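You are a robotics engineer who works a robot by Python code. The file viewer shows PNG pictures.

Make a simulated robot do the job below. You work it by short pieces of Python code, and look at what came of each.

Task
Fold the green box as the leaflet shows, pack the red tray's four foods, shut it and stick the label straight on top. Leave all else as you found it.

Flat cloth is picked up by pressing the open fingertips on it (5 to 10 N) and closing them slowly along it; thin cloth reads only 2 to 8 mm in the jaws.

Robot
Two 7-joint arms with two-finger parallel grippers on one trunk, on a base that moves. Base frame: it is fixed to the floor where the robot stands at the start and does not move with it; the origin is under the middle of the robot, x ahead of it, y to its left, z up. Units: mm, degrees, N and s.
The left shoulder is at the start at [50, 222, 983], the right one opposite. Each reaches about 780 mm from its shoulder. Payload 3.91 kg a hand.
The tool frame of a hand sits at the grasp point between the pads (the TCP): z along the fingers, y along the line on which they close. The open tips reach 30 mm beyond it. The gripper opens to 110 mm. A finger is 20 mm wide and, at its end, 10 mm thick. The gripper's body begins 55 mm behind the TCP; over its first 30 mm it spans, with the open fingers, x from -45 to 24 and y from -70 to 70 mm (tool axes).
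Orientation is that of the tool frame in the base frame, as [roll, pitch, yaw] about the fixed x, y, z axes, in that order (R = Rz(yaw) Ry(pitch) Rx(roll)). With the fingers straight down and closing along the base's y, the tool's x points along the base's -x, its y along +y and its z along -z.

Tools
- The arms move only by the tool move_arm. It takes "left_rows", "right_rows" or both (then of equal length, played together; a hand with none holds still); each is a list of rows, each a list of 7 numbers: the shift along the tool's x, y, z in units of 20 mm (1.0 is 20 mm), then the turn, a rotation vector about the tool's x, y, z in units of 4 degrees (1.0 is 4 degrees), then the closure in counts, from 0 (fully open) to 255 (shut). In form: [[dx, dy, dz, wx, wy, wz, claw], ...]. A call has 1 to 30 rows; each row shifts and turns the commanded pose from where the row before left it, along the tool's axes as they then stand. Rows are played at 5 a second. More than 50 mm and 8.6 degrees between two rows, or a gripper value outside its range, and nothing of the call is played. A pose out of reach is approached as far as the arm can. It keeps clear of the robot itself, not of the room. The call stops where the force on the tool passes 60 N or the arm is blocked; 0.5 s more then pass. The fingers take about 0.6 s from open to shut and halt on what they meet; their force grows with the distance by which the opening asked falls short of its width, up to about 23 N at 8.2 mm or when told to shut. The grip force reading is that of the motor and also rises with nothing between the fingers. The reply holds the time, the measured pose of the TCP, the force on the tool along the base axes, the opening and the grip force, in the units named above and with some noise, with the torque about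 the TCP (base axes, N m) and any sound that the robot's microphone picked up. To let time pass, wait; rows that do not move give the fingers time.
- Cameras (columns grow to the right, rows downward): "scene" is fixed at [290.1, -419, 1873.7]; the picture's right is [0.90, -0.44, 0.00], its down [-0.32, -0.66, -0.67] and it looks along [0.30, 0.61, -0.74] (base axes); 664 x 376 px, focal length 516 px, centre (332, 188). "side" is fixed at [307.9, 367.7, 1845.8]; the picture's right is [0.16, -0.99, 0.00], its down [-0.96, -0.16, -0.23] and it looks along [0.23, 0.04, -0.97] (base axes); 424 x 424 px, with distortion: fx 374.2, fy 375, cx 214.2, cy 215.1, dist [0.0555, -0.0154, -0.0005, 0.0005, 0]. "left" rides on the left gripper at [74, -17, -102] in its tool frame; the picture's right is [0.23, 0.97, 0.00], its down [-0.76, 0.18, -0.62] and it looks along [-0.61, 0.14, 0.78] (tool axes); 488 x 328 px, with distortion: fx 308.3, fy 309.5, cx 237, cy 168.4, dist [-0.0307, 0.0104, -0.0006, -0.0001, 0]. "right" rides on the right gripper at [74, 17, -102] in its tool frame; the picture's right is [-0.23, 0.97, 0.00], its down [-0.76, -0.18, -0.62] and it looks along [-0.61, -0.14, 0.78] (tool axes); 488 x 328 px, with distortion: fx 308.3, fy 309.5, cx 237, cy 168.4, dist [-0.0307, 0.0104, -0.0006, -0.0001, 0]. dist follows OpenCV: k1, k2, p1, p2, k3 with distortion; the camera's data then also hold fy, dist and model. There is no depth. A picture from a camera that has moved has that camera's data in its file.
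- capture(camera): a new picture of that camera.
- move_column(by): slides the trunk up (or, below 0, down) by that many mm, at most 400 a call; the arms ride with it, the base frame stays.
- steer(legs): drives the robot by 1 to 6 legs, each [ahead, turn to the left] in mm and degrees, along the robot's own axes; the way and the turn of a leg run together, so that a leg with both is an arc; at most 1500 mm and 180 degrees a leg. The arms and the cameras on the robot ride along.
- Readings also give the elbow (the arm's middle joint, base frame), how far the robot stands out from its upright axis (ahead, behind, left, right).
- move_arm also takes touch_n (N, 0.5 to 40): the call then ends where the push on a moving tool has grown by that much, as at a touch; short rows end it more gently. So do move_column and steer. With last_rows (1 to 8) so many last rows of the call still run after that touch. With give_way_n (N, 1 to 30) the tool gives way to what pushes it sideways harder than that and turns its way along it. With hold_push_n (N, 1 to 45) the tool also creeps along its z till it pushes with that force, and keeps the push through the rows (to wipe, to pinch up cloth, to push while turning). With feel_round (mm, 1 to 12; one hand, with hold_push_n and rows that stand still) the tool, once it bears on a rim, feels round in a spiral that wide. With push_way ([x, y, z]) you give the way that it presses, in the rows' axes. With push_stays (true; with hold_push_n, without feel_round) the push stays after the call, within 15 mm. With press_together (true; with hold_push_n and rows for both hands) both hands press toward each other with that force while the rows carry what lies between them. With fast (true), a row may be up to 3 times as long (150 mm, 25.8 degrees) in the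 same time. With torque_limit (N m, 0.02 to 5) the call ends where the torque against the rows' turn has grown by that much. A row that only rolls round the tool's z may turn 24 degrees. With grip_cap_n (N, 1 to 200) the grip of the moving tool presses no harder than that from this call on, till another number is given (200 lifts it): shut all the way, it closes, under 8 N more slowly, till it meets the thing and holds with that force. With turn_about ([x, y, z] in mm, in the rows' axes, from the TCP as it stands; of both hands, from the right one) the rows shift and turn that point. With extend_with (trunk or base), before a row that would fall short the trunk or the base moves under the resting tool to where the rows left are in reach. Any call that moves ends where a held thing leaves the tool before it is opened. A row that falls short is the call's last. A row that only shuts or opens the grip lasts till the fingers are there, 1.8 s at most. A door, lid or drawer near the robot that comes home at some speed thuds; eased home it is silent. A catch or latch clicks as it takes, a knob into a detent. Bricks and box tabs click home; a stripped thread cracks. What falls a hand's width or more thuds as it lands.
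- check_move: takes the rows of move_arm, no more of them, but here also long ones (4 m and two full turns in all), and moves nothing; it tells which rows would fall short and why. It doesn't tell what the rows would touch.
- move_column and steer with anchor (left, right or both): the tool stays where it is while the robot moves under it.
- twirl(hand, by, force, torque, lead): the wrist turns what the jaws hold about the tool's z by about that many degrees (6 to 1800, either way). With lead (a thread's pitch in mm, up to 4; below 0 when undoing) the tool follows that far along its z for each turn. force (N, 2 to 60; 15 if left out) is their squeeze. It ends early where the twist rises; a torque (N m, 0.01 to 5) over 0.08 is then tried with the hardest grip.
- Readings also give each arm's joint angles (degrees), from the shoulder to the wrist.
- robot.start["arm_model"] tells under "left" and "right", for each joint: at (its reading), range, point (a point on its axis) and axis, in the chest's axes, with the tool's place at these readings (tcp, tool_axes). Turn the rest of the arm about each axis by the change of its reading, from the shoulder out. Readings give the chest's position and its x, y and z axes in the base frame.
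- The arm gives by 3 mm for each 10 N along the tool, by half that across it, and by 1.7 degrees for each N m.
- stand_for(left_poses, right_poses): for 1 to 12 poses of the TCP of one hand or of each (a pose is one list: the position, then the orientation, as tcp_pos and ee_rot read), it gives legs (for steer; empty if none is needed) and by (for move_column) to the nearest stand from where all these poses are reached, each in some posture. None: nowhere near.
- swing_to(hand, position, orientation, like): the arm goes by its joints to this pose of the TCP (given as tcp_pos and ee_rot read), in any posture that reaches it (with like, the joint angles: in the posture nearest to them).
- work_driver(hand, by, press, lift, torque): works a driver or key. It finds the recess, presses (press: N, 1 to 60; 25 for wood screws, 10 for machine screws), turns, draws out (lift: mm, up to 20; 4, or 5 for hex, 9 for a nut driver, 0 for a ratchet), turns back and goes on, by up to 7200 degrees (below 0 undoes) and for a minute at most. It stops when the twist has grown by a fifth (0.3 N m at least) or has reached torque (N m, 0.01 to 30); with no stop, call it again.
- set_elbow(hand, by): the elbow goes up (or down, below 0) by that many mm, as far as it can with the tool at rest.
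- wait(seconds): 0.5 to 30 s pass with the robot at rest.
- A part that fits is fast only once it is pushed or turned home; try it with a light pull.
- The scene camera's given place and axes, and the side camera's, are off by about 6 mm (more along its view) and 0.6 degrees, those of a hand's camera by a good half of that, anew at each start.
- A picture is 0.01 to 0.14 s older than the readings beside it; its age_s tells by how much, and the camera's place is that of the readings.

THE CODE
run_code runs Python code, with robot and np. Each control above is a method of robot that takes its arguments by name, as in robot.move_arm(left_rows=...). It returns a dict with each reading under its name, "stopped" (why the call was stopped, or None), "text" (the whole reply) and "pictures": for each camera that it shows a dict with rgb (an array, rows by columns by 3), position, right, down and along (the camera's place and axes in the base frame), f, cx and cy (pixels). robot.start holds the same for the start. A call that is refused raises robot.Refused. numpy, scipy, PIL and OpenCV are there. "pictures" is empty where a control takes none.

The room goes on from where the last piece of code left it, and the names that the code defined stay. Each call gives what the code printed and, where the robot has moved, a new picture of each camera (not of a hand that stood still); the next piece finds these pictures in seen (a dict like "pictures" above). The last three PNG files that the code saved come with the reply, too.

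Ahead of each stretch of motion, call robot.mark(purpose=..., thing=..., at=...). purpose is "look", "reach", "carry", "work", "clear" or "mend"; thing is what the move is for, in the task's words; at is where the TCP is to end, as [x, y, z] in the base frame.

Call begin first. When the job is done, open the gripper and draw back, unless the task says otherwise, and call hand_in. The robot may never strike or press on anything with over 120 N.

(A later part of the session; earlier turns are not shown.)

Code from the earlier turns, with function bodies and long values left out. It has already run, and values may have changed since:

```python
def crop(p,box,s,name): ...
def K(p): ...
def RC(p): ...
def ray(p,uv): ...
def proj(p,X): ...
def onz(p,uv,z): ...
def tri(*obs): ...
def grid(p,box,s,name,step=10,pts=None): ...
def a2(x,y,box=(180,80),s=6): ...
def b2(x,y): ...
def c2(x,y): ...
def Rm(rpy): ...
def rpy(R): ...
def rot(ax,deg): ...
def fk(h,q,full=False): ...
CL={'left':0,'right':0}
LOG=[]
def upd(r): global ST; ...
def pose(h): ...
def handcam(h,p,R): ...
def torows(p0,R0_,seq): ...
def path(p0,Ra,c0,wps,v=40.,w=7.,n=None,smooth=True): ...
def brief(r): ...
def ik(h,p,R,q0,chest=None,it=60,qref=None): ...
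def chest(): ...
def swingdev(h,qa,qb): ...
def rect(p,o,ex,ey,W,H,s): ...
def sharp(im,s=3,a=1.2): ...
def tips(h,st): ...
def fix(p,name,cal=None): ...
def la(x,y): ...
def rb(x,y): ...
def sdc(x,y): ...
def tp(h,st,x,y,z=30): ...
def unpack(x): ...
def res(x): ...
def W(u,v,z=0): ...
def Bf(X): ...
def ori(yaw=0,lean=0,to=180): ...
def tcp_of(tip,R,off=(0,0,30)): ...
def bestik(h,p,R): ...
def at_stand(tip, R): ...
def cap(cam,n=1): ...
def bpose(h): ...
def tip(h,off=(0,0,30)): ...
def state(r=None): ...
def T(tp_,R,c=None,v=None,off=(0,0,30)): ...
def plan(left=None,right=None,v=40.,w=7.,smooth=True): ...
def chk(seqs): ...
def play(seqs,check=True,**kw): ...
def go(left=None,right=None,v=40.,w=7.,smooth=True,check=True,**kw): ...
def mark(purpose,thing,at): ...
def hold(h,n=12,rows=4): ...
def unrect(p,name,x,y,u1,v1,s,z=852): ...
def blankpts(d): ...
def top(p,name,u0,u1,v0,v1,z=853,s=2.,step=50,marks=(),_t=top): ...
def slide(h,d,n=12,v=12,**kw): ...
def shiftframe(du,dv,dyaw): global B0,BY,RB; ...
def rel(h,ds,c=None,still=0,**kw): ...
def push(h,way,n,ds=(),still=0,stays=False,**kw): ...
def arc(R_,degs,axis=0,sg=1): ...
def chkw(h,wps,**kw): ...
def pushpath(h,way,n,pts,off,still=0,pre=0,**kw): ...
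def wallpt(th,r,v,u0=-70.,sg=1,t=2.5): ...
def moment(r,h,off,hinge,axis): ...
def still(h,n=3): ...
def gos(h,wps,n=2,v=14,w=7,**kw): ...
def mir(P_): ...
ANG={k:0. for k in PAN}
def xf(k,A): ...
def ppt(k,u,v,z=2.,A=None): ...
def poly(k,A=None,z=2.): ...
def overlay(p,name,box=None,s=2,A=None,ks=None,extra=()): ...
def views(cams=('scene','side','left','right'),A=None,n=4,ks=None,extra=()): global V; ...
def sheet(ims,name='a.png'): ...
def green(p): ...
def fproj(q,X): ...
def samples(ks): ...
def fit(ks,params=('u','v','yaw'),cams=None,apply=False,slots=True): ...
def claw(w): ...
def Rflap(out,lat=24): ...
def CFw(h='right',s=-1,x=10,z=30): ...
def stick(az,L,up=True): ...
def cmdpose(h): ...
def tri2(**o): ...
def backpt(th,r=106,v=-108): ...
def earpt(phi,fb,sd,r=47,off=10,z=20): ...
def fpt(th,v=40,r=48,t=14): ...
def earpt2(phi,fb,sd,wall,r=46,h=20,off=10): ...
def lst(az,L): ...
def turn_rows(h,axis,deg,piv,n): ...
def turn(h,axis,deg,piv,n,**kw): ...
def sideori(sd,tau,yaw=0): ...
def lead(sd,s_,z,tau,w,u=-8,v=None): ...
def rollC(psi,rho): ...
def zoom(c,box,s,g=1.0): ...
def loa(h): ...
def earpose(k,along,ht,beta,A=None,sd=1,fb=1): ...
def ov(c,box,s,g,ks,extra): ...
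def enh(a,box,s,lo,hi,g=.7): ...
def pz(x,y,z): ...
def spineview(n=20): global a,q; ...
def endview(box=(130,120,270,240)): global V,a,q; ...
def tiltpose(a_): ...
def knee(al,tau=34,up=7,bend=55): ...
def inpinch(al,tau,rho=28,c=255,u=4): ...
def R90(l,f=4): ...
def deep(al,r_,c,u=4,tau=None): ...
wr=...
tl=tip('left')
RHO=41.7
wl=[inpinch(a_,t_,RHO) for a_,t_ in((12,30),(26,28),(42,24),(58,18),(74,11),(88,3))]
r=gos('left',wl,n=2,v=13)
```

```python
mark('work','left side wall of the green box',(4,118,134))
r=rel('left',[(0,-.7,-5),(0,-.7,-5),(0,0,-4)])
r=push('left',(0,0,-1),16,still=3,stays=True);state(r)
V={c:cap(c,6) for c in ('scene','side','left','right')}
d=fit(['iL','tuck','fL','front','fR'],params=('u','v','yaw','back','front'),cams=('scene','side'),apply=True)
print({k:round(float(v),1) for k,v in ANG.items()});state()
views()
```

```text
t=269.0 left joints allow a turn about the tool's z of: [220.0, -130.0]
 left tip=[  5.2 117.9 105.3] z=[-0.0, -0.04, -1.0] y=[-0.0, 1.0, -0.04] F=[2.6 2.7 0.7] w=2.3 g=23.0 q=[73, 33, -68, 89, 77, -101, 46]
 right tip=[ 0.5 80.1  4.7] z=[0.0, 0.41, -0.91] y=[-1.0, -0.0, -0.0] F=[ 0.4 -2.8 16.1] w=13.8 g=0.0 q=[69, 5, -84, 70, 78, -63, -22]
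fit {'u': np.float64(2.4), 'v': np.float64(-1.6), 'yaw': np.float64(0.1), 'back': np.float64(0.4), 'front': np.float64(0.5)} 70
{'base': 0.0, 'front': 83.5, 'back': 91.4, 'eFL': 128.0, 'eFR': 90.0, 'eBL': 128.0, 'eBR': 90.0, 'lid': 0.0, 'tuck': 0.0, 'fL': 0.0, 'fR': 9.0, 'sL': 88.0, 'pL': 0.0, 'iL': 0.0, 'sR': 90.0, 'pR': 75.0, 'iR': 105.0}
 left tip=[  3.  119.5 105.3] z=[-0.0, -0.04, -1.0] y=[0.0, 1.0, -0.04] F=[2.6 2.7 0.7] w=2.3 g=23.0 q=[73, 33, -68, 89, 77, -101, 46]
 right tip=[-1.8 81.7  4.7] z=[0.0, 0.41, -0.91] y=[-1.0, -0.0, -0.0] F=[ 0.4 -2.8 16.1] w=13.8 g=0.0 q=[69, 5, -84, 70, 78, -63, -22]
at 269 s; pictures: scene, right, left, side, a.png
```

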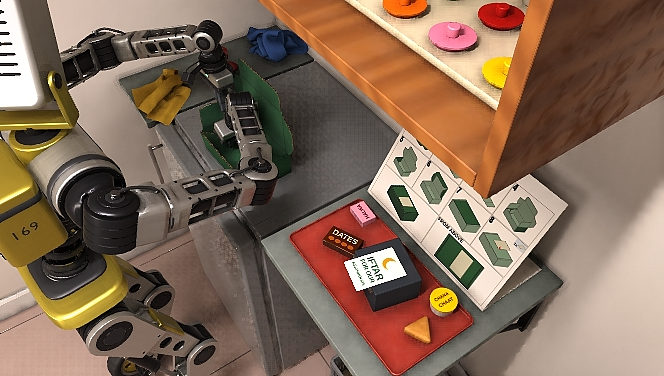

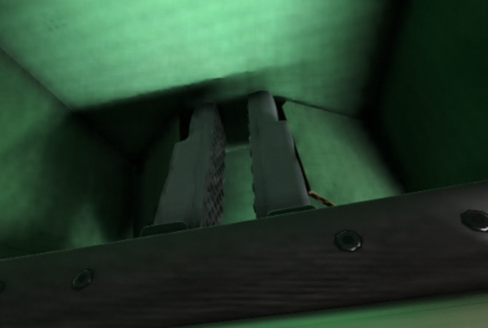

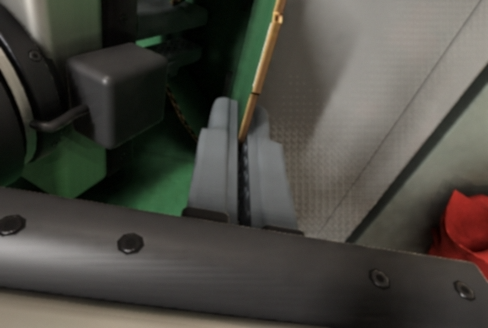

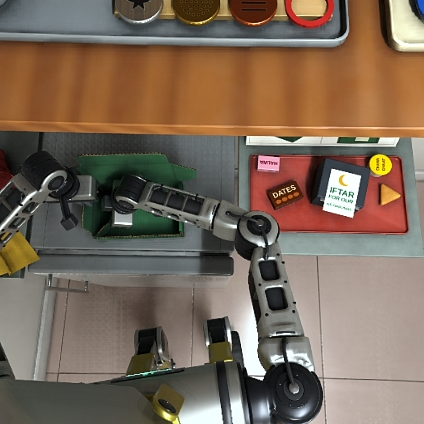

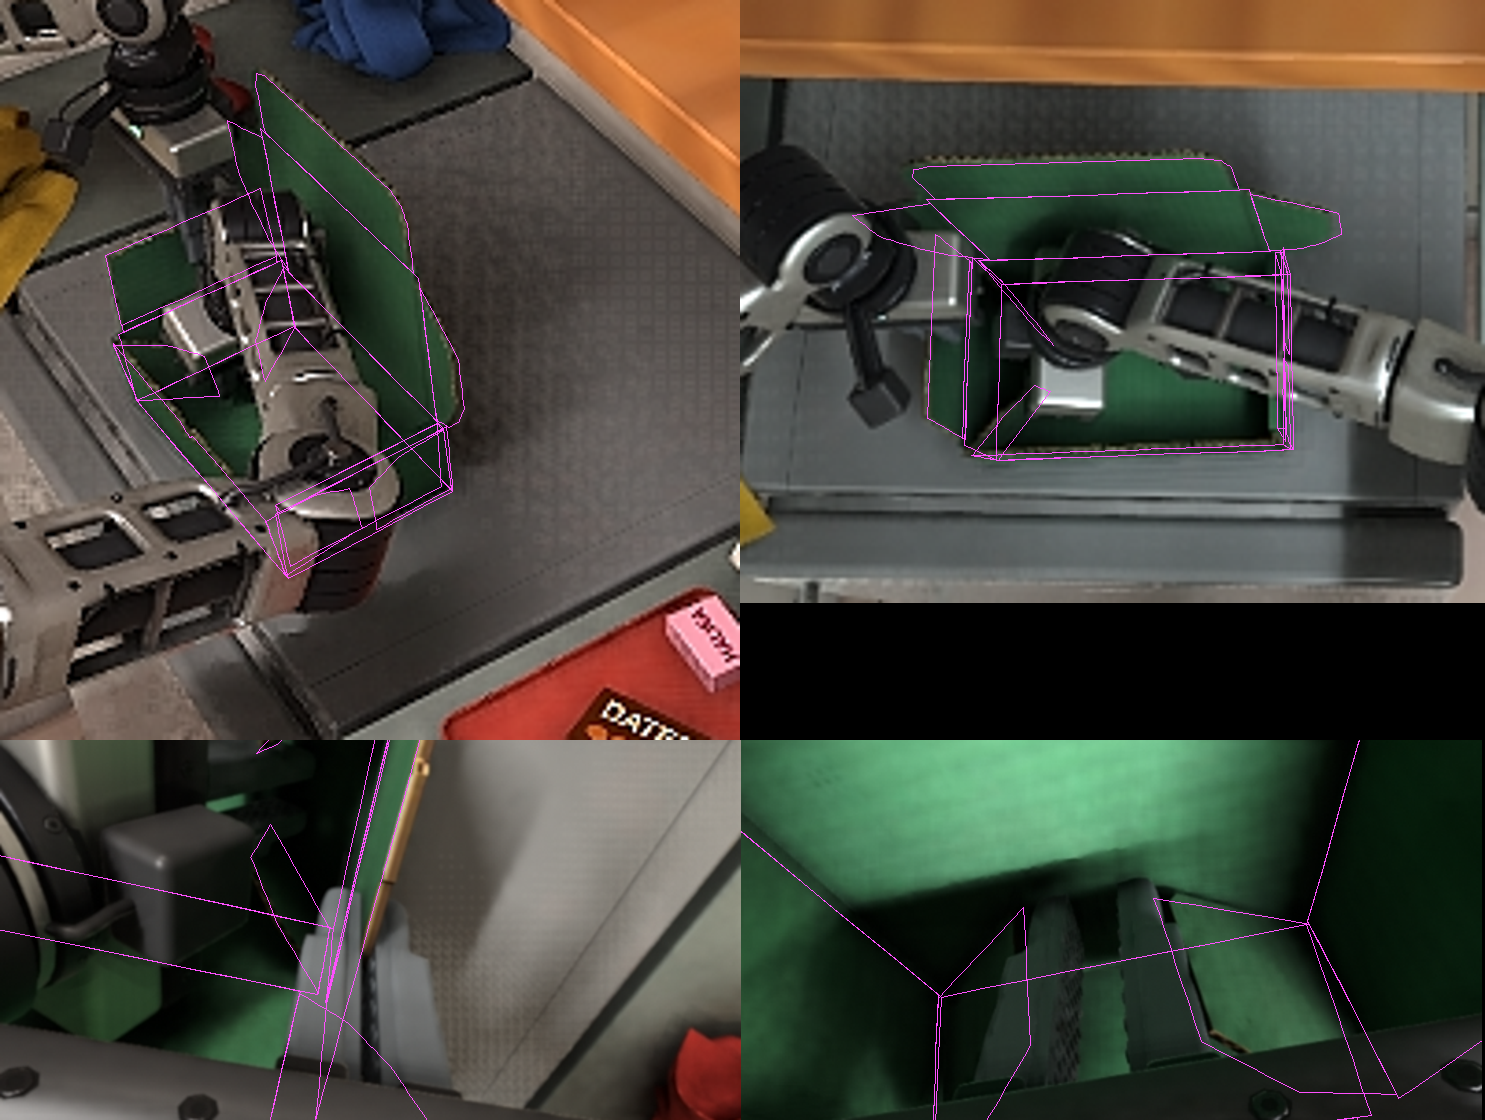

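```python
shiftframe(-1.5,3.0,0)
print(LOG[-2]['text'][:700]);print('-----');print(LOG[-1]['text'])
```

```text
time_s: 268.3
left_tcp_pos: [493.0, 712.4, 986.3]
left_ee_rot: [-177.9, -0.1, -168.9]
left_wrist_force: [2.0, 2.5, 1.2]
left_moment: [0.16, 0.36, 0.08]
left_gripper_width: 2.3
left_finger_force: 23.1
left_joint angles: [72.9, 33.2, -67.6, 89.3, 76.9, -100.9, 45.9]
left_elbow: [250.4, 864.3, 1120.7]
right_tcp_pos: [498.0, 661.2, 883.1]
right_ee_rot: [180.0, 24.5, -79.0]
right_wrist_force: [-0.2, -2.5, 13.4]
right_still pressing with: 16
right_moment: [0.01, 0.03, -0.02]
right_gripper_width: 13.8
right_finger_force: 0.0
right_joint angles: [69.0, 4.6, -84.4, 69.5, 77.8, -63.2, -21.6]
right_elbow: [453.4, 303.1, 1082.9]
left joints allow a turn about the tool's z of: [220.0, -130.0]
trunk trave
-----
time_s: 269.0
left_tcp_pos: [492.9, 712.4, 986.3]
left_ee_rot: [-177.9, -0.1, -168.9]
left_wrist_force: [2.0, 3.1, 0.7]
left_mean force: [2.04, 2.77, 0.59]
left_still pressing with: 16
left_moment: [0.1, 0.37, 0.08]
left_gripper_width: 2.3
left_finger_force: 23.0
left_joint angles: [73.0, 33.2, -67.6, 89.3, 76.9, -100.9, 45.9]
left_elbow: [251.0, 861.1, 1121.5]
right_tcp_pos: [498.0, 661.2, 883.0]
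right_ee_rot: [-179.9, 24.4, -78.8]
right_wrist_force: [0.9, -2.7, 16.1]
right_mean force: [0.17, -2.71, 16.01]
right_still pressing with: 16
right_moment: [0.01, 0.04, -0.01]
right_gripper_width: 13.8
right_finger_force: 0.0
right_joint angles: [68.9, 4.6, -84.3, 69.5, 77.8, -63.2, -21.7]
right_elbow: [453.4, 303.1, 1082.9]
left joints allow a turn about the tool's z of: [220.0, -130.0]
trunk travel left (down, up): [-430.0, 53.0]
robot x, y, heading: [72.1, 421.3, 17.2]
stands out: [537.0, 293.0, 441.0, 293.0]
chest position: [71.8, 421.2, 1188.8]
chest axes: [[0.9548, 0.2971, 0.001], [-0.2971, 0.9548, 0.0003], [-0.0009, -0.0006, 1.0]]
stops so far: 2
at 269 s; pictures: none, as the robot has not moved
```

```python
r=rel('left',[(-1,-1,-4.5),(-1,-.5,-4.5)],still=2);state(r)
tr=tip('right');pr,Rr=bpose('right')
Rf=ori(90)
wr=[T(tr+[0,0,3],Rr,claw(14),10),T((-3,52,30),R90(22,2),claw(14),16),T((-12,10,72),R90(12,4),claw(24)),T((-62,-48,88),Rf,claw(30)),T((-73,-55,70),Rf,claw(30),16)]
print(chkw('right',wr,v=28))
```

```text
t=269.9 left joints allow a turn about the tool's z of: [220.0, -130.0]
 left tip=[  5.5 115.  105.1] z=[0.01, -0.03, -1.0] y=[-0.0, 1.0, -0.03] F=[ 4.3  5.3 15.6] w=2.0 g=22.8 q=[73, 33, -68, 90, 76, -101, 46]
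 right tip=[-0.4 78.9  4.7] z=[0.0, 0.42, -0.91] y=[-1.0, -0.0, -0.0] F=[ 1.1 -2.1 14.9] w=13.8 g=0.0 q=[69, 5, -84, 69, 78, -63, -22]
(10, 'every row is in reach')
at 270 s; pictures: scene, side
```

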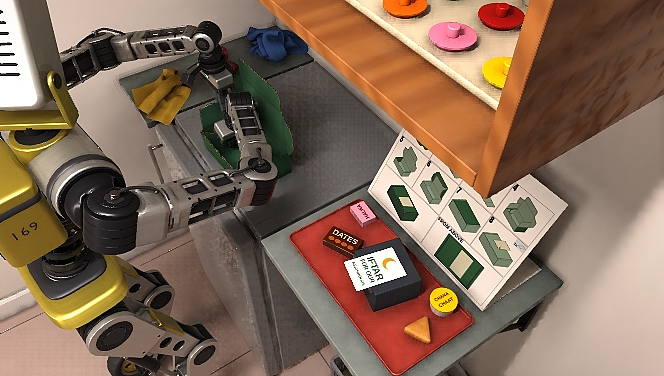

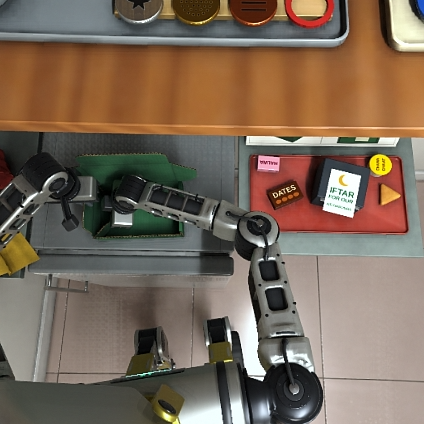

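```python
s=plan(right=wr,v=28);rr=torows(*cmdpose('right'),s['right']);CL['right']=s['right'][-1][2]
pl,Rl=bpose('left');ll=[[*map(float,Rl.T@np.array([1.5,.6,-2.])/20),0,0,0,255]]+[[0,0,0,0,0,0,255]]*(len(rr)-1)
mark('reach','front wall of the green box',wr[-1][0])
r=upd(robot.move_arm(left_rows=ll,right_rows=rr));state(r)
ANG.update(sL=90,eFL=90,eBL=90)
views()
```

```text
t=273.4 left joints allow a turn about the tool's z of: [220.0, -130.0] | right joints allow a turn about the tool's z of: [180.0, -170.0]
 left tip=[  6.4 114.6 104.7] z=[0.01, -0.03, -1.0] y=[-0.0, 1.0, -0.03] F=[-1.9  5.2 18.5] w=2.0 g=23.6 q=[73, 33, -68, 90, 76, -101, 46]
 right tip=[-72.5 -56.4  72.9] z=[-0.0, -0.01, -1.0] y=[-1.0, -0.01, 0.0] F=[ 0.8 -0.5  0.6] w=29.8 g=0.1 q=[82, 18, -89, 100, 82, -91, -2]
at 273 s; pictures: scene, right, side, a.png
```

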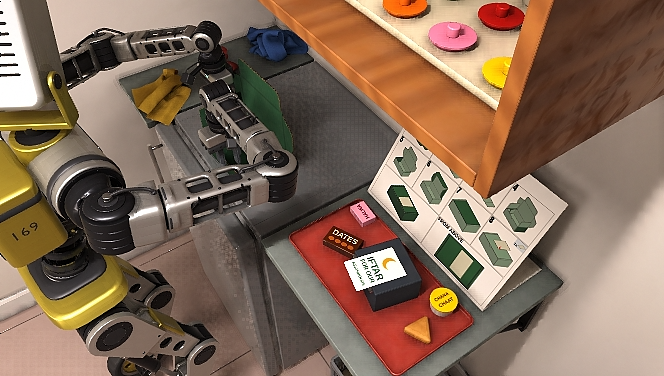

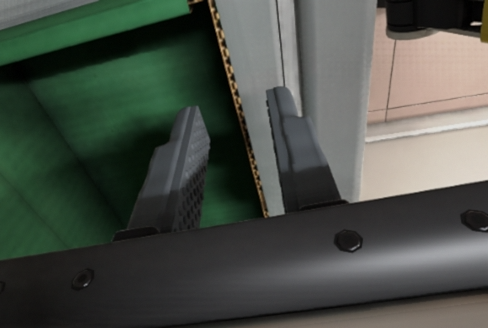

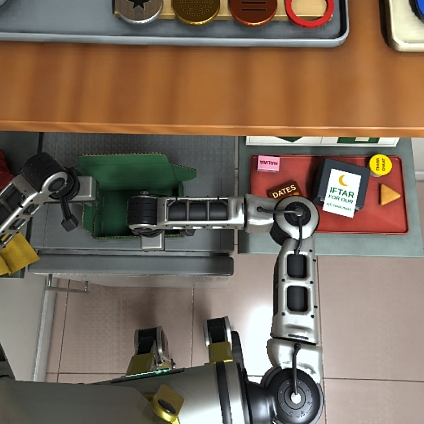

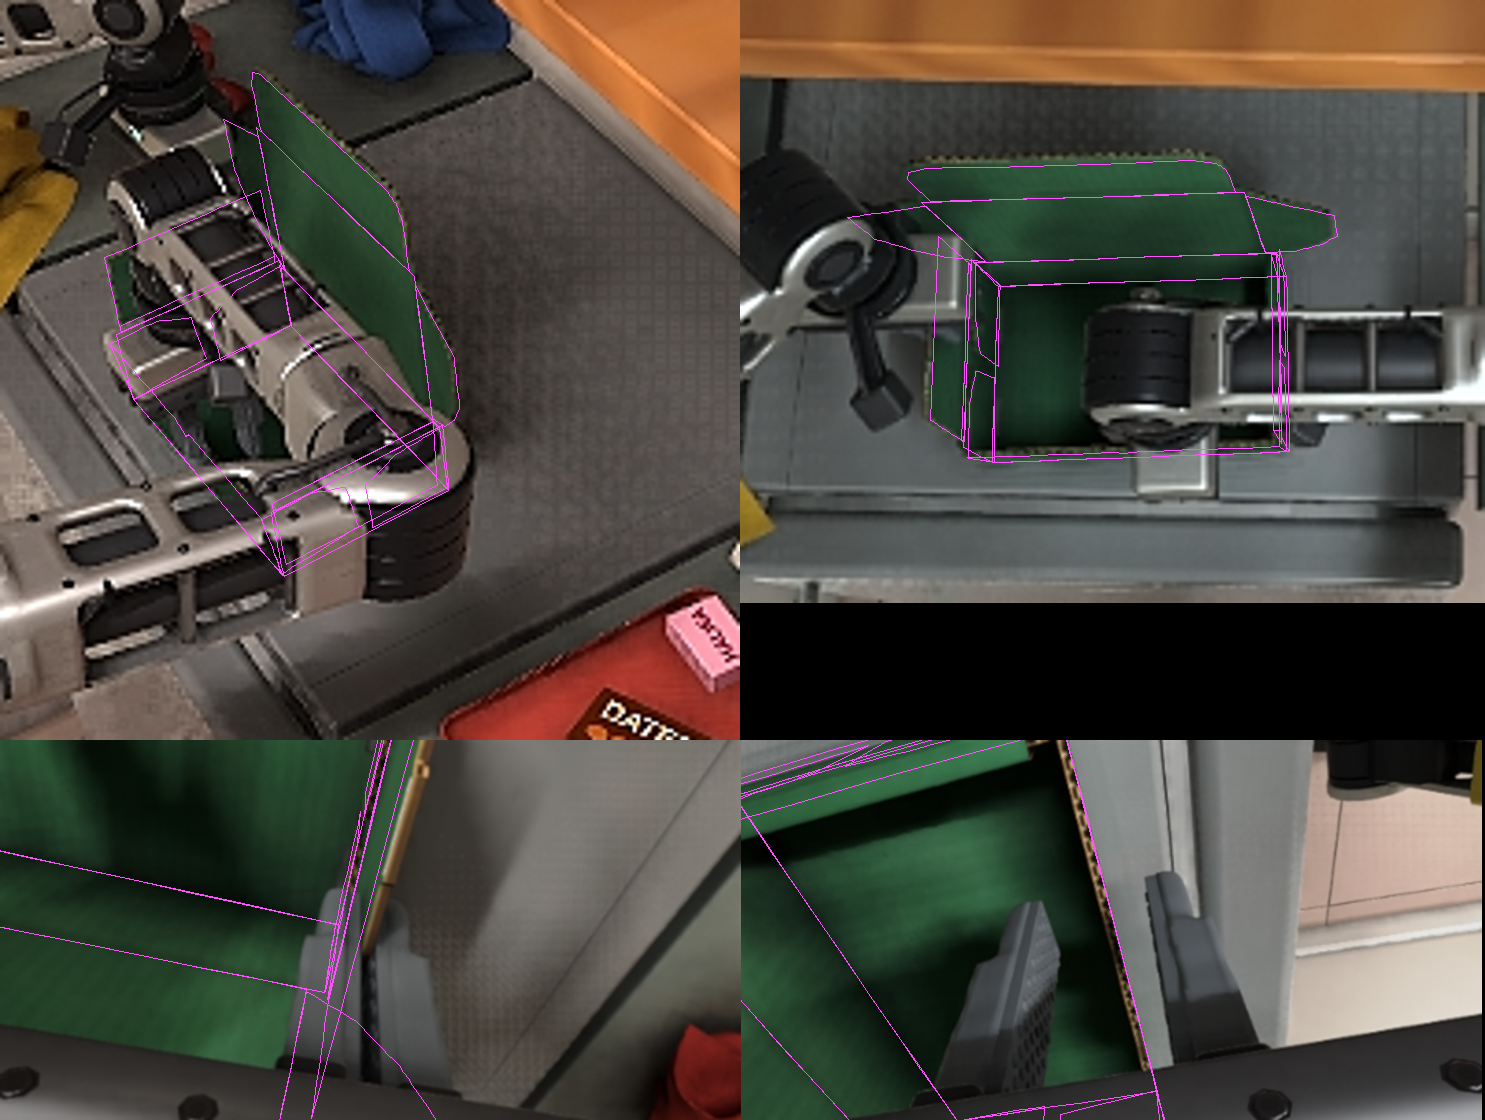

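```python
wr=[T((-72.5,-55,40),Rf,claw(26)),T((-71.5,-55,22),Rf,claw(16)),T((-70.3,-55,22),Rf,255)]
mark('work','front wall of the green box',wr[-1][0])
r=gos('right',wr,n=2,v=16);state(r)
r=rel('right',[(0,0,-3.5)]*2,still=1);state(r)
ANG['front']=90
def outer(al,tau,w,r_=57,u=0,v=None):
    a_=np.radians(al);c=np.array([113.4,.5])+r_*np.array([np.cos(a_),np.sin(a_)])+1.3*np.array([np.sin(a_),-np.cos(a_)])
    return T((u,c[0],c[1]),sideori(1,tau),claw(w),v,off=(0,w/2+1,29))
for t in [(89,10,40,62),(88,35,80,60),(88,58,94,58),(88,60,52,58)]:
    w_=outer(*t);R=w_[1];wd=t[2]
    print(t,'tcp',w_[0].round(),'inner tip',(w_[0]+R@[0,-wd/2,30]).round(),'outer tip',(w_[0]+R@[0,wd/2,30]).round(),'rail low',(w_[0]+R@[0,70,-55]).round())
for t in [(50,40,50,52),(70,40,34,52),(90,40,22,52),(120,40,12,46.5),(145,44,3,38),(160,44,0,29)]:
    w_=lead(1,*rollC(t[0],t[1]),t[2],t[3],u=0);R=w_[1];wd=t[3]
    print(t,'tcp',w_[0].round(),'inner tip',(w_[0]+R@[0,-wd/2,30]).round(),'outer tip',(w_[0]+R@[0,wd/2,30]).round())
views()
```

```text
t=274.9 right joints allow a turn about the tool's z of: [190.0, -170.0]
 left tip=[  5.9 115.  106.4] z=[0.01, -0.03, -1.0] y=[0.0, 1.0, -0.03] F=[-1.   4.8 17.6] w=2.0 g=23.4 q=[73, 33, -68, 90, 76, -101, 46]
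 right tip=[-69.5 -56.6  25.2] z=[0.01, 0.0, -1.0] y=[-1.0, 0.0, -0.01] F=[ 0.7 -2.   9.6] w=2.8 g=23.4 q=[77, 17, -92, 98, 76, -86, -2]
t=275.7 right joints allow a turn about the tool's z of: [190.0, -170.0]
 left tip=[  5.9 115.  106.4] z=[0.01, -0.03, -1.0] y=[0.0, 1.0, -0.03] F=[ 0.8  5.  16.7] w=2.0 g=23.2 q=[73, 33, -68, 90, 76, -101, 46]
 right tip=[-69.5 -55.2  24.5] z=[0.01, 0.01, -1.0] y=[-1.0, 0.01, -0.01] F=[-4.  -4.3 24.6] w=3.0 g=23.6 q=[76, 17, -92, 98, 76, -86, -2]
(89, 10, 40, 62) tcp [  0. 100.  95.] inner tip [ 0. 75. 69.] outer tip [ -0. 115.  62.] rail low [  0. 179. 137.]
(88, 35, 80, 60) tcp [  0. 100. 108.] inner tip [  0.  50. 106.] outer tip [ -0. 115.  60.] rail low [  0. 189. 113.]
(88, 58, 94, 58) tcp [  0. 116. 114.] inner tip [  0.  66. 138.] outer tip [ -0. 115.  59.] rail low [  0. 200.  84.]
(88, 60, 52, 58) tcp [  0. 128.  96.] inner tip [  0.  89. 104.] outer tip [ -0. 115.  59.] rail low [  0. 211.  63.]
(50, 40, 50, 52) tcp [  0. 125.  99.] inner tip [ -0.  85. 100.] outer tip [ -0. 118.  60.]
(70, 40, 34, 52) tcp [  0. 115.  99.] inner tip [-0. 76. 88.] outer tip [ -0. 119.  59.]
(90, 40, 22, 52) tcp [  0. 107.  93.] inner tip [-0. 72. 75.] outer tip [ -0. 120.  56.]
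(120, 40, 12, 46.5) tcp [  0. 102.  78.] inner tip [-0. 73. 53.] outer tip [ -0. 119.  44.]
(145, 44, 3, 38) tcp [  0. 101.  63.] inner tip [-0. 80. 34.] outer tip [ -0. 118.  32.]
(160, 44, 0, 29) tcp [  0. 104.  57.] inner tip [ 0. 89. 27.] outer tip [  0. 118.  27.]
at 276 s; pictures: scene, right, side, a.png
```

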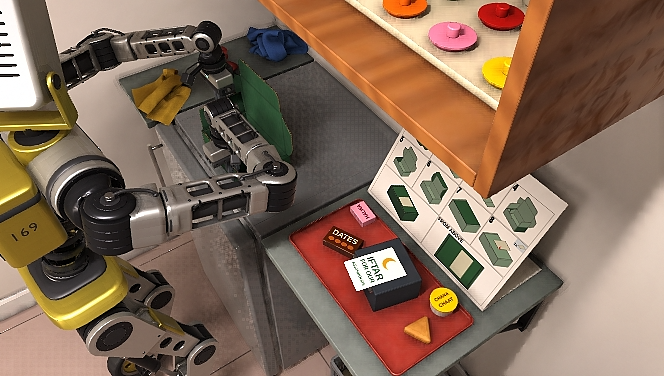

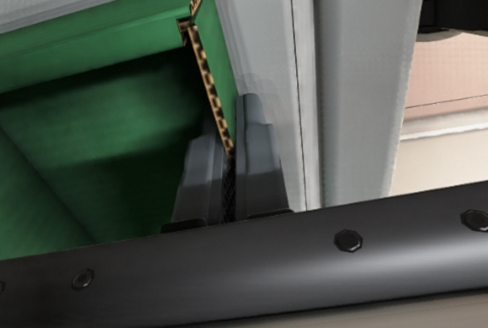

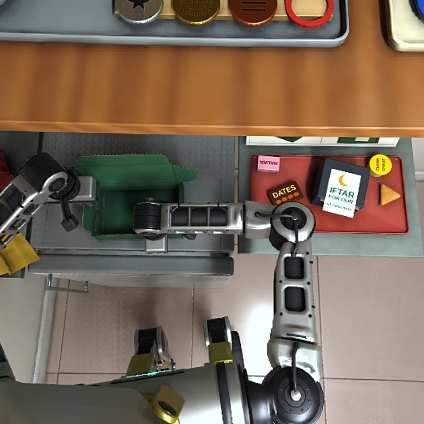

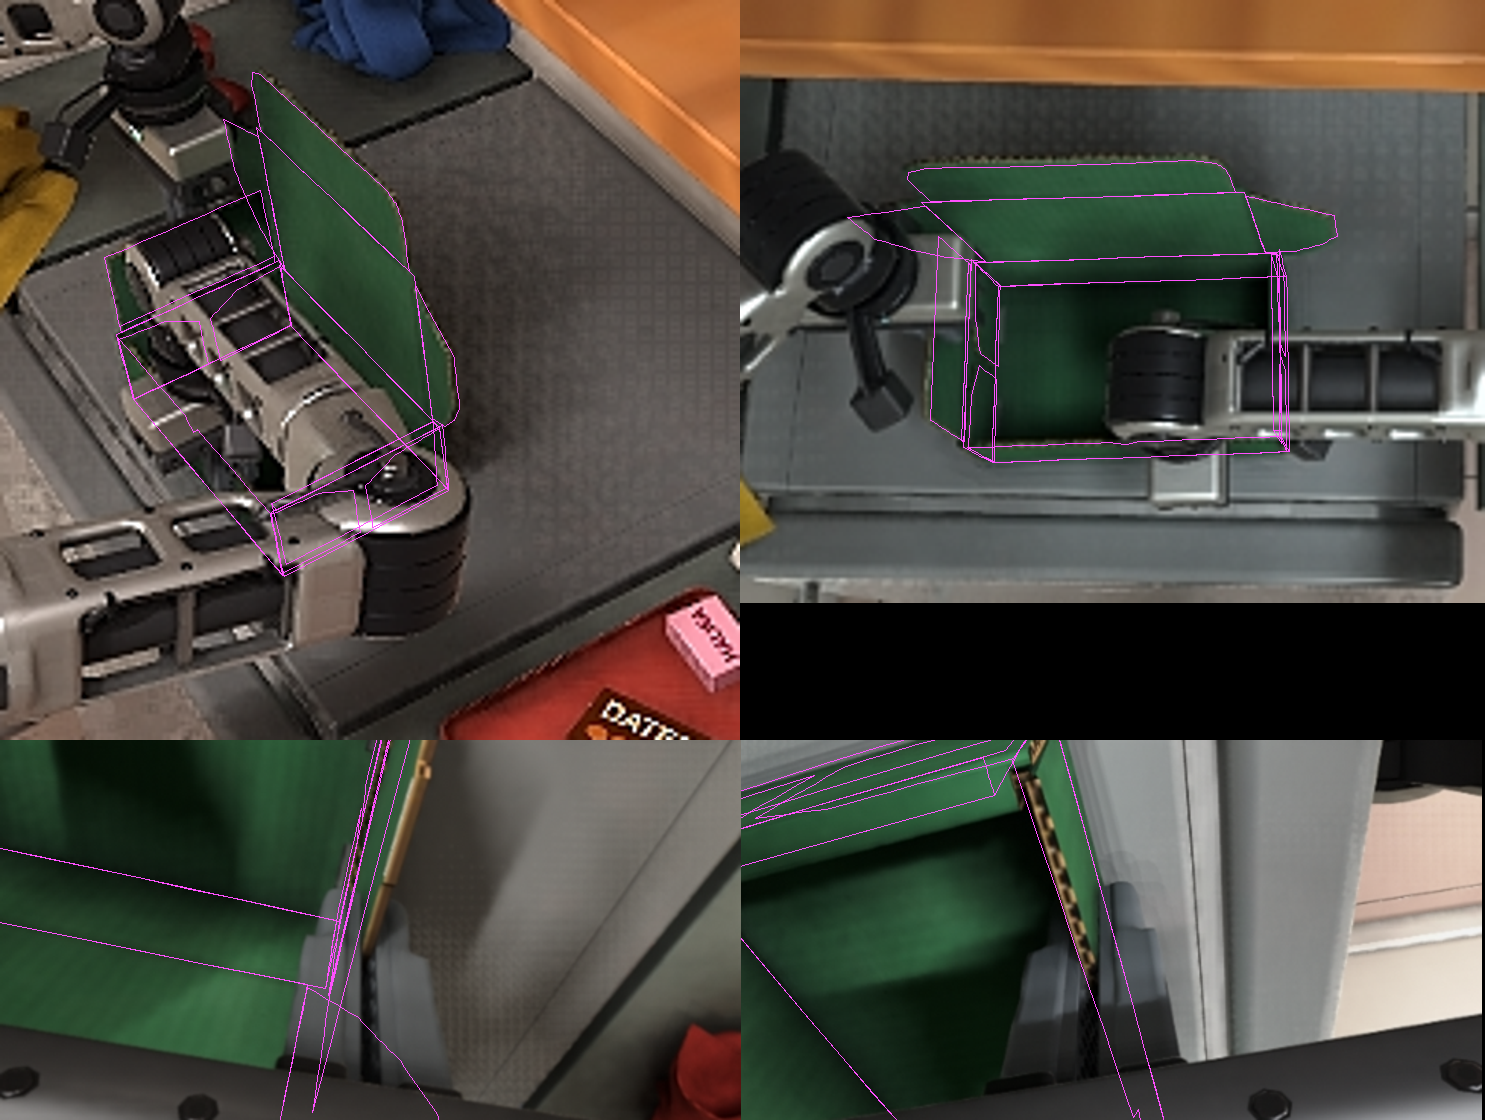

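```python
def otip(s_,z_,tau,w,u=2,v=None): return T((u,s_,z_),sideori(1,tau),claw(w),v,off=(0,w/2+1,29))
tl=tip('left');pl,Rl=bpose('left')
w0=[T(tl+[0,1,1],Rl,255),otip(118,108,3,24,4),otip(118,108,3,25,4)]
w1=[otip(120,98,9,45),otip(127,82,19,66),otip(135,65,29,86),otip(132,56,39,96),otip(123,57,54,96),otip(116.5,58,68,92)]
print(chkw('left',w0+w1,v=14,w=7))
mark('work','left inner wall of the green box',w1[-1][0])
r=gos('left',w0,n=1,v=14);state(r)
r=gos('left',w1,n=1,v=14);state(r)
ANG.update(sL=88,pL=40,iL=0)
views()
```

```text
(13, 'every row is in reach')
t=276.7 left joints allow a turn about the tool's z of: [220.0, -130.0]
 left tip=[  1.6 107.5 100.5] z=[-0.01, -0.07, -1.0] y=[-0.0, 1.0, -0.07] F=[0.1 0.9 0.9] w=24.5 g=0.2 q=[72, 33, -67, 89, 77, -100, 46]
 right tip=[-68.4 -56.6  25.2] z=[0.01, 0.01, -1.0] y=[-1.0, 0.0, -0.01] F=[-3.2 -3.3 21.5] w=2.6 g=23.2 q=[76, 17, -92, 98, 76, -86, -3]
t=279.2 left joints allow a turn about the tool's z of: [180.0, -180.0]
 left tip=[  3.9 100.2  98.8] z=[0.0, -0.93, -0.38] y=[-0.0, 0.38, -0.93] F=[-1.8  4.4  0. ] w=93.0 g=1.0 q=[44, 40, -40, 72, 120, -82, 7]
 right tip=[-68.3 -56.6  25.2] z=[0.01, 0.01, -1.0] y=[-1.0, 0.0, -0.01] F=[-2.8 -4.8 20.7] w=2.6 g=23.0 q=[76, 18, -92, 98, 76, -86, -3]
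at 279 s; pictures: scene, left, side, a.png
```

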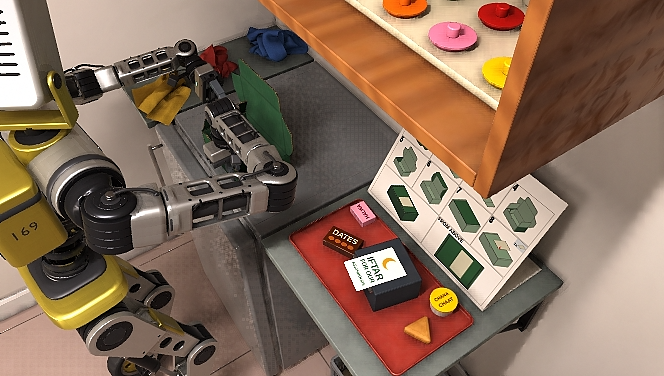

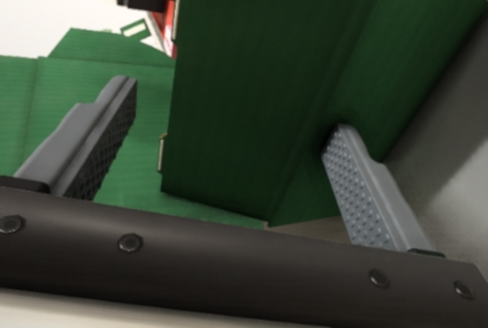

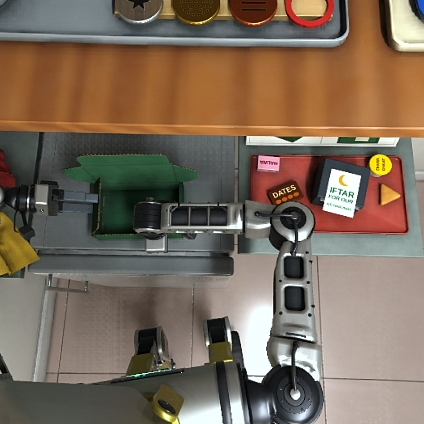

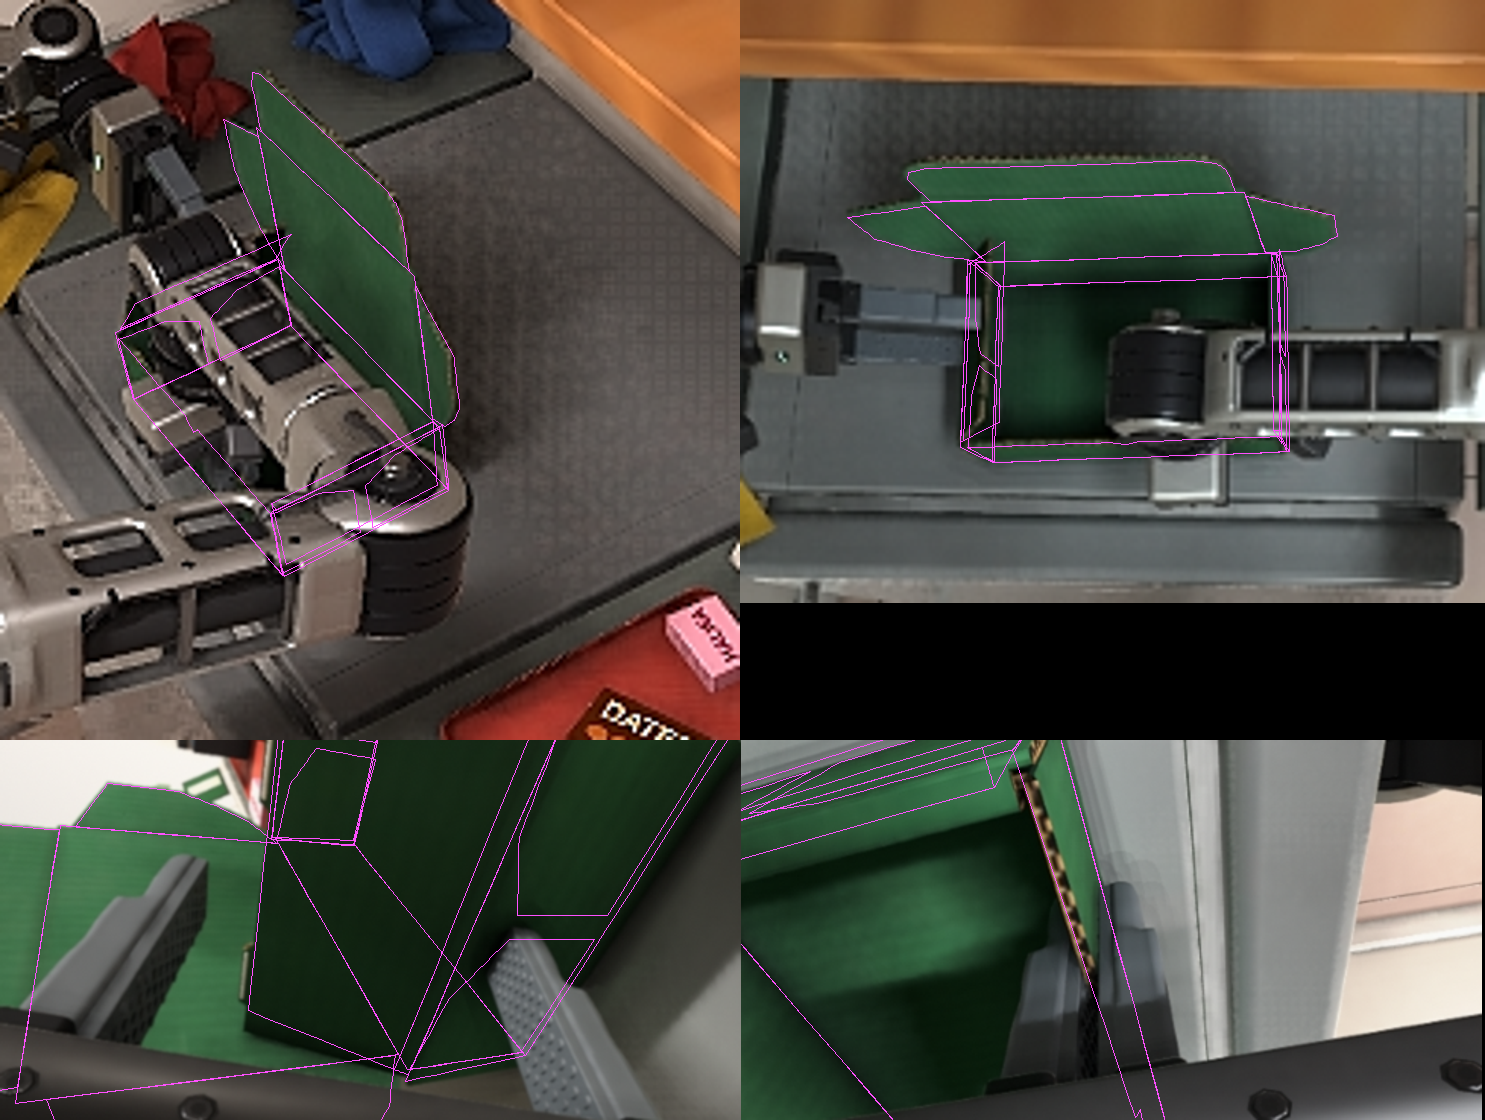

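```python
ANG.update(sL=90,pL=30)
d=fit(['iL'],params=('pL',),cams=('side','left'),apply=True)
d=fit(['iL'],params=('pL',),cams=('side',))
d=fit(['iL'],params=('pL',),cams=('left',))
print(ppt('iL',0,250.2,.5),ppt('iL',0,250.2,-.7))
p,R=bpose('left')
for w_ in(93,80,70,60,50): print(w_,(p+R@[0,46.5-w_,30]).round(1))
print(tri2(left=(161.5,190),side=(30+(985-740)/3.55,110+240/3.55)))
print(robot.start['arm_model']['left'] if 0 else [j['range'] for j in robot.start['arm_model']['left']['joints']] if 'joints' in robot.start['arm_model']['left'] else robot.start['arm_model']['left'].keys())
```

```text
fit {'pL': np.float64(7.3)} 10
fit {'pL': np.float64(-3.0)} 3
fit {'pL': np.float64(0.0)} 9
[  0.   72.  125.3] [  0.   73.  126.1]
93 [  4.   82.6 141.8]
80 [  4.   87.5 129.8]
70 [  4.   91.3 120.6]
60 [  4.   95.1 111.3]
50 [  3.9  98.9 102.1]
(array([ 63.1,  84. , 127.2]), [0.0, 0.0])
dict_keys(['at', 'range', 'point', 'axis', 'slides', 'tcp', 'tool_axes'])
at 279 s; pictures: none, as the robot has not moved
```

```python
wl=[otip(116.5,58,68,72),otip(116.5,58,67,54),otip(117,59,66,53),lead(1,*rollC(48,42),52,52,u=2),lead(1,*rollC(70,40),34,52,u=2),lead(1,*rollC(92,40),22,52,u=2),lead(1,*rollC(120,40),12,46.5,u=0)]
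print(chkw('left',wl,v=12,w=7))
mark('work','left inner wall of the green box',wl[-1][0])
r=gos('left',wl,n=2,v=12);state(r);loa('left')
ANG.update(sL=90,pL=80,iL=40)
views()
```

```text
(11, 'every row is in reach')
t=281.8 left joints allow a turn about the tool's z of: [210.0, -130.0]
 left tip=[-1.1 94.4 51.1] z=[-0.0, -0.21, -0.98] y=[0.0, 0.98, -0.21] F=[-1.2 -0.2  2.1] w=46.5 g=0.2 q=[64, 35, -66, 90, 77, -90, 42]
 right tip=[-69.3 -55.   23. ] z=[0.0, 0.0, -1.0] y=[-1.0, 0.01, -0.0] F=[-1.1 -2.3 17.7] w=2.6 g=22.6 q=[76, 17, -92, 97, 76, -86, -3]
left F [-1.2 -0.2  2.1] M [-29.   6.  20.] line thru [-3.8 93.9 78.4] dir [-0.5 -0.1  0.9] twist 31
at 282 s; pictures: scene, left, side, a.png
```

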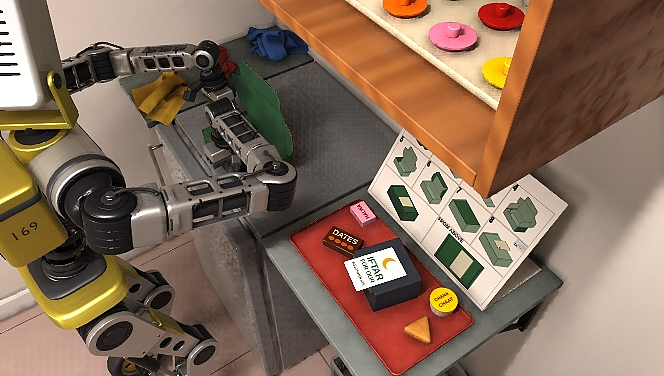

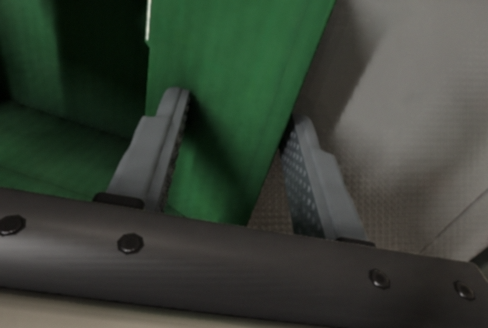

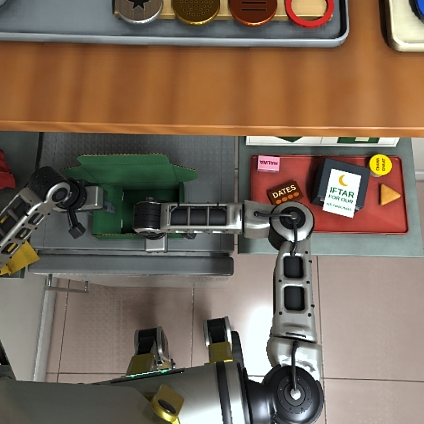

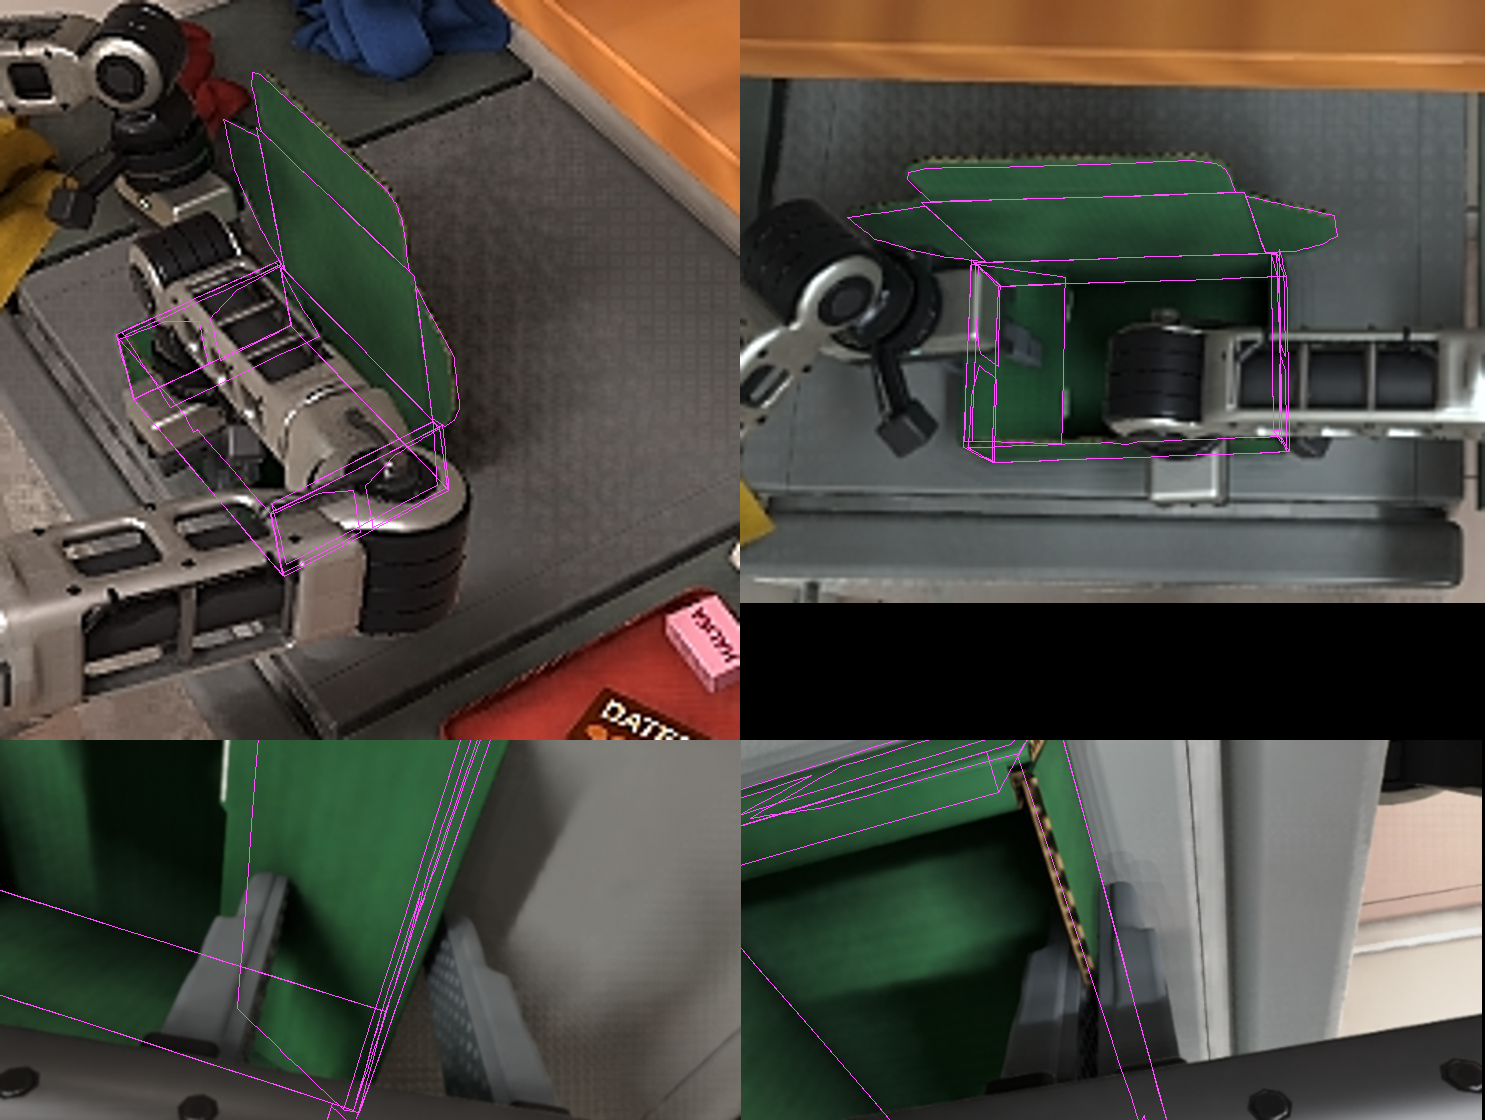

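```python
Rv=ori(0)
wl=[lead(1,*rollC(145,44),3,38,u=0),lead(1,*rollC(160,44),0,29,u=0),T((0,106.5,24),Rv,claw(22),3),T((0,109,22),Rv,claw(16),3),T((0,110.6,20),Rv,claw(10),3),T((0,110.6,20),Rv,255)]
mark('work','left inner wall of the green box',wl[-1][0])
r=gos('left',wl,n=3,v=8);state(r);loa('left')
ANG.update(sL=90,pL=85,iL=95)
views()
```

```text
t=284.1 left joints allow a turn about the tool's z of: [220.0, -140.0]
 left tip=[ -0.4 107.   27.4] z=[0.01, -0.02, -1.0] y=[0.0, 1.0, -0.02] F=[-3.5 -4.7 17. ] w=20.4 g=19.7 q=[65, 32, -71, 88, 70, -93, 46]
 right tip=[-69.5 -55.   23. ] z=[0.01, 0.0, -1.0] y=[-1.0, 0.01, -0.01] F=[-0.  -0.2 16.4] w=2.6 g=22.7 q=[76, 17, -92, 97, 76, -86, -3]
left F [-3.5 -4.7 17. ] M [-428.   53.  -60.] line thru [-2.5 84.5 50.6] dir [-0.2 -0.3  0.9] twist 12
at 284 s; pictures: scene, left, side, a.png
```

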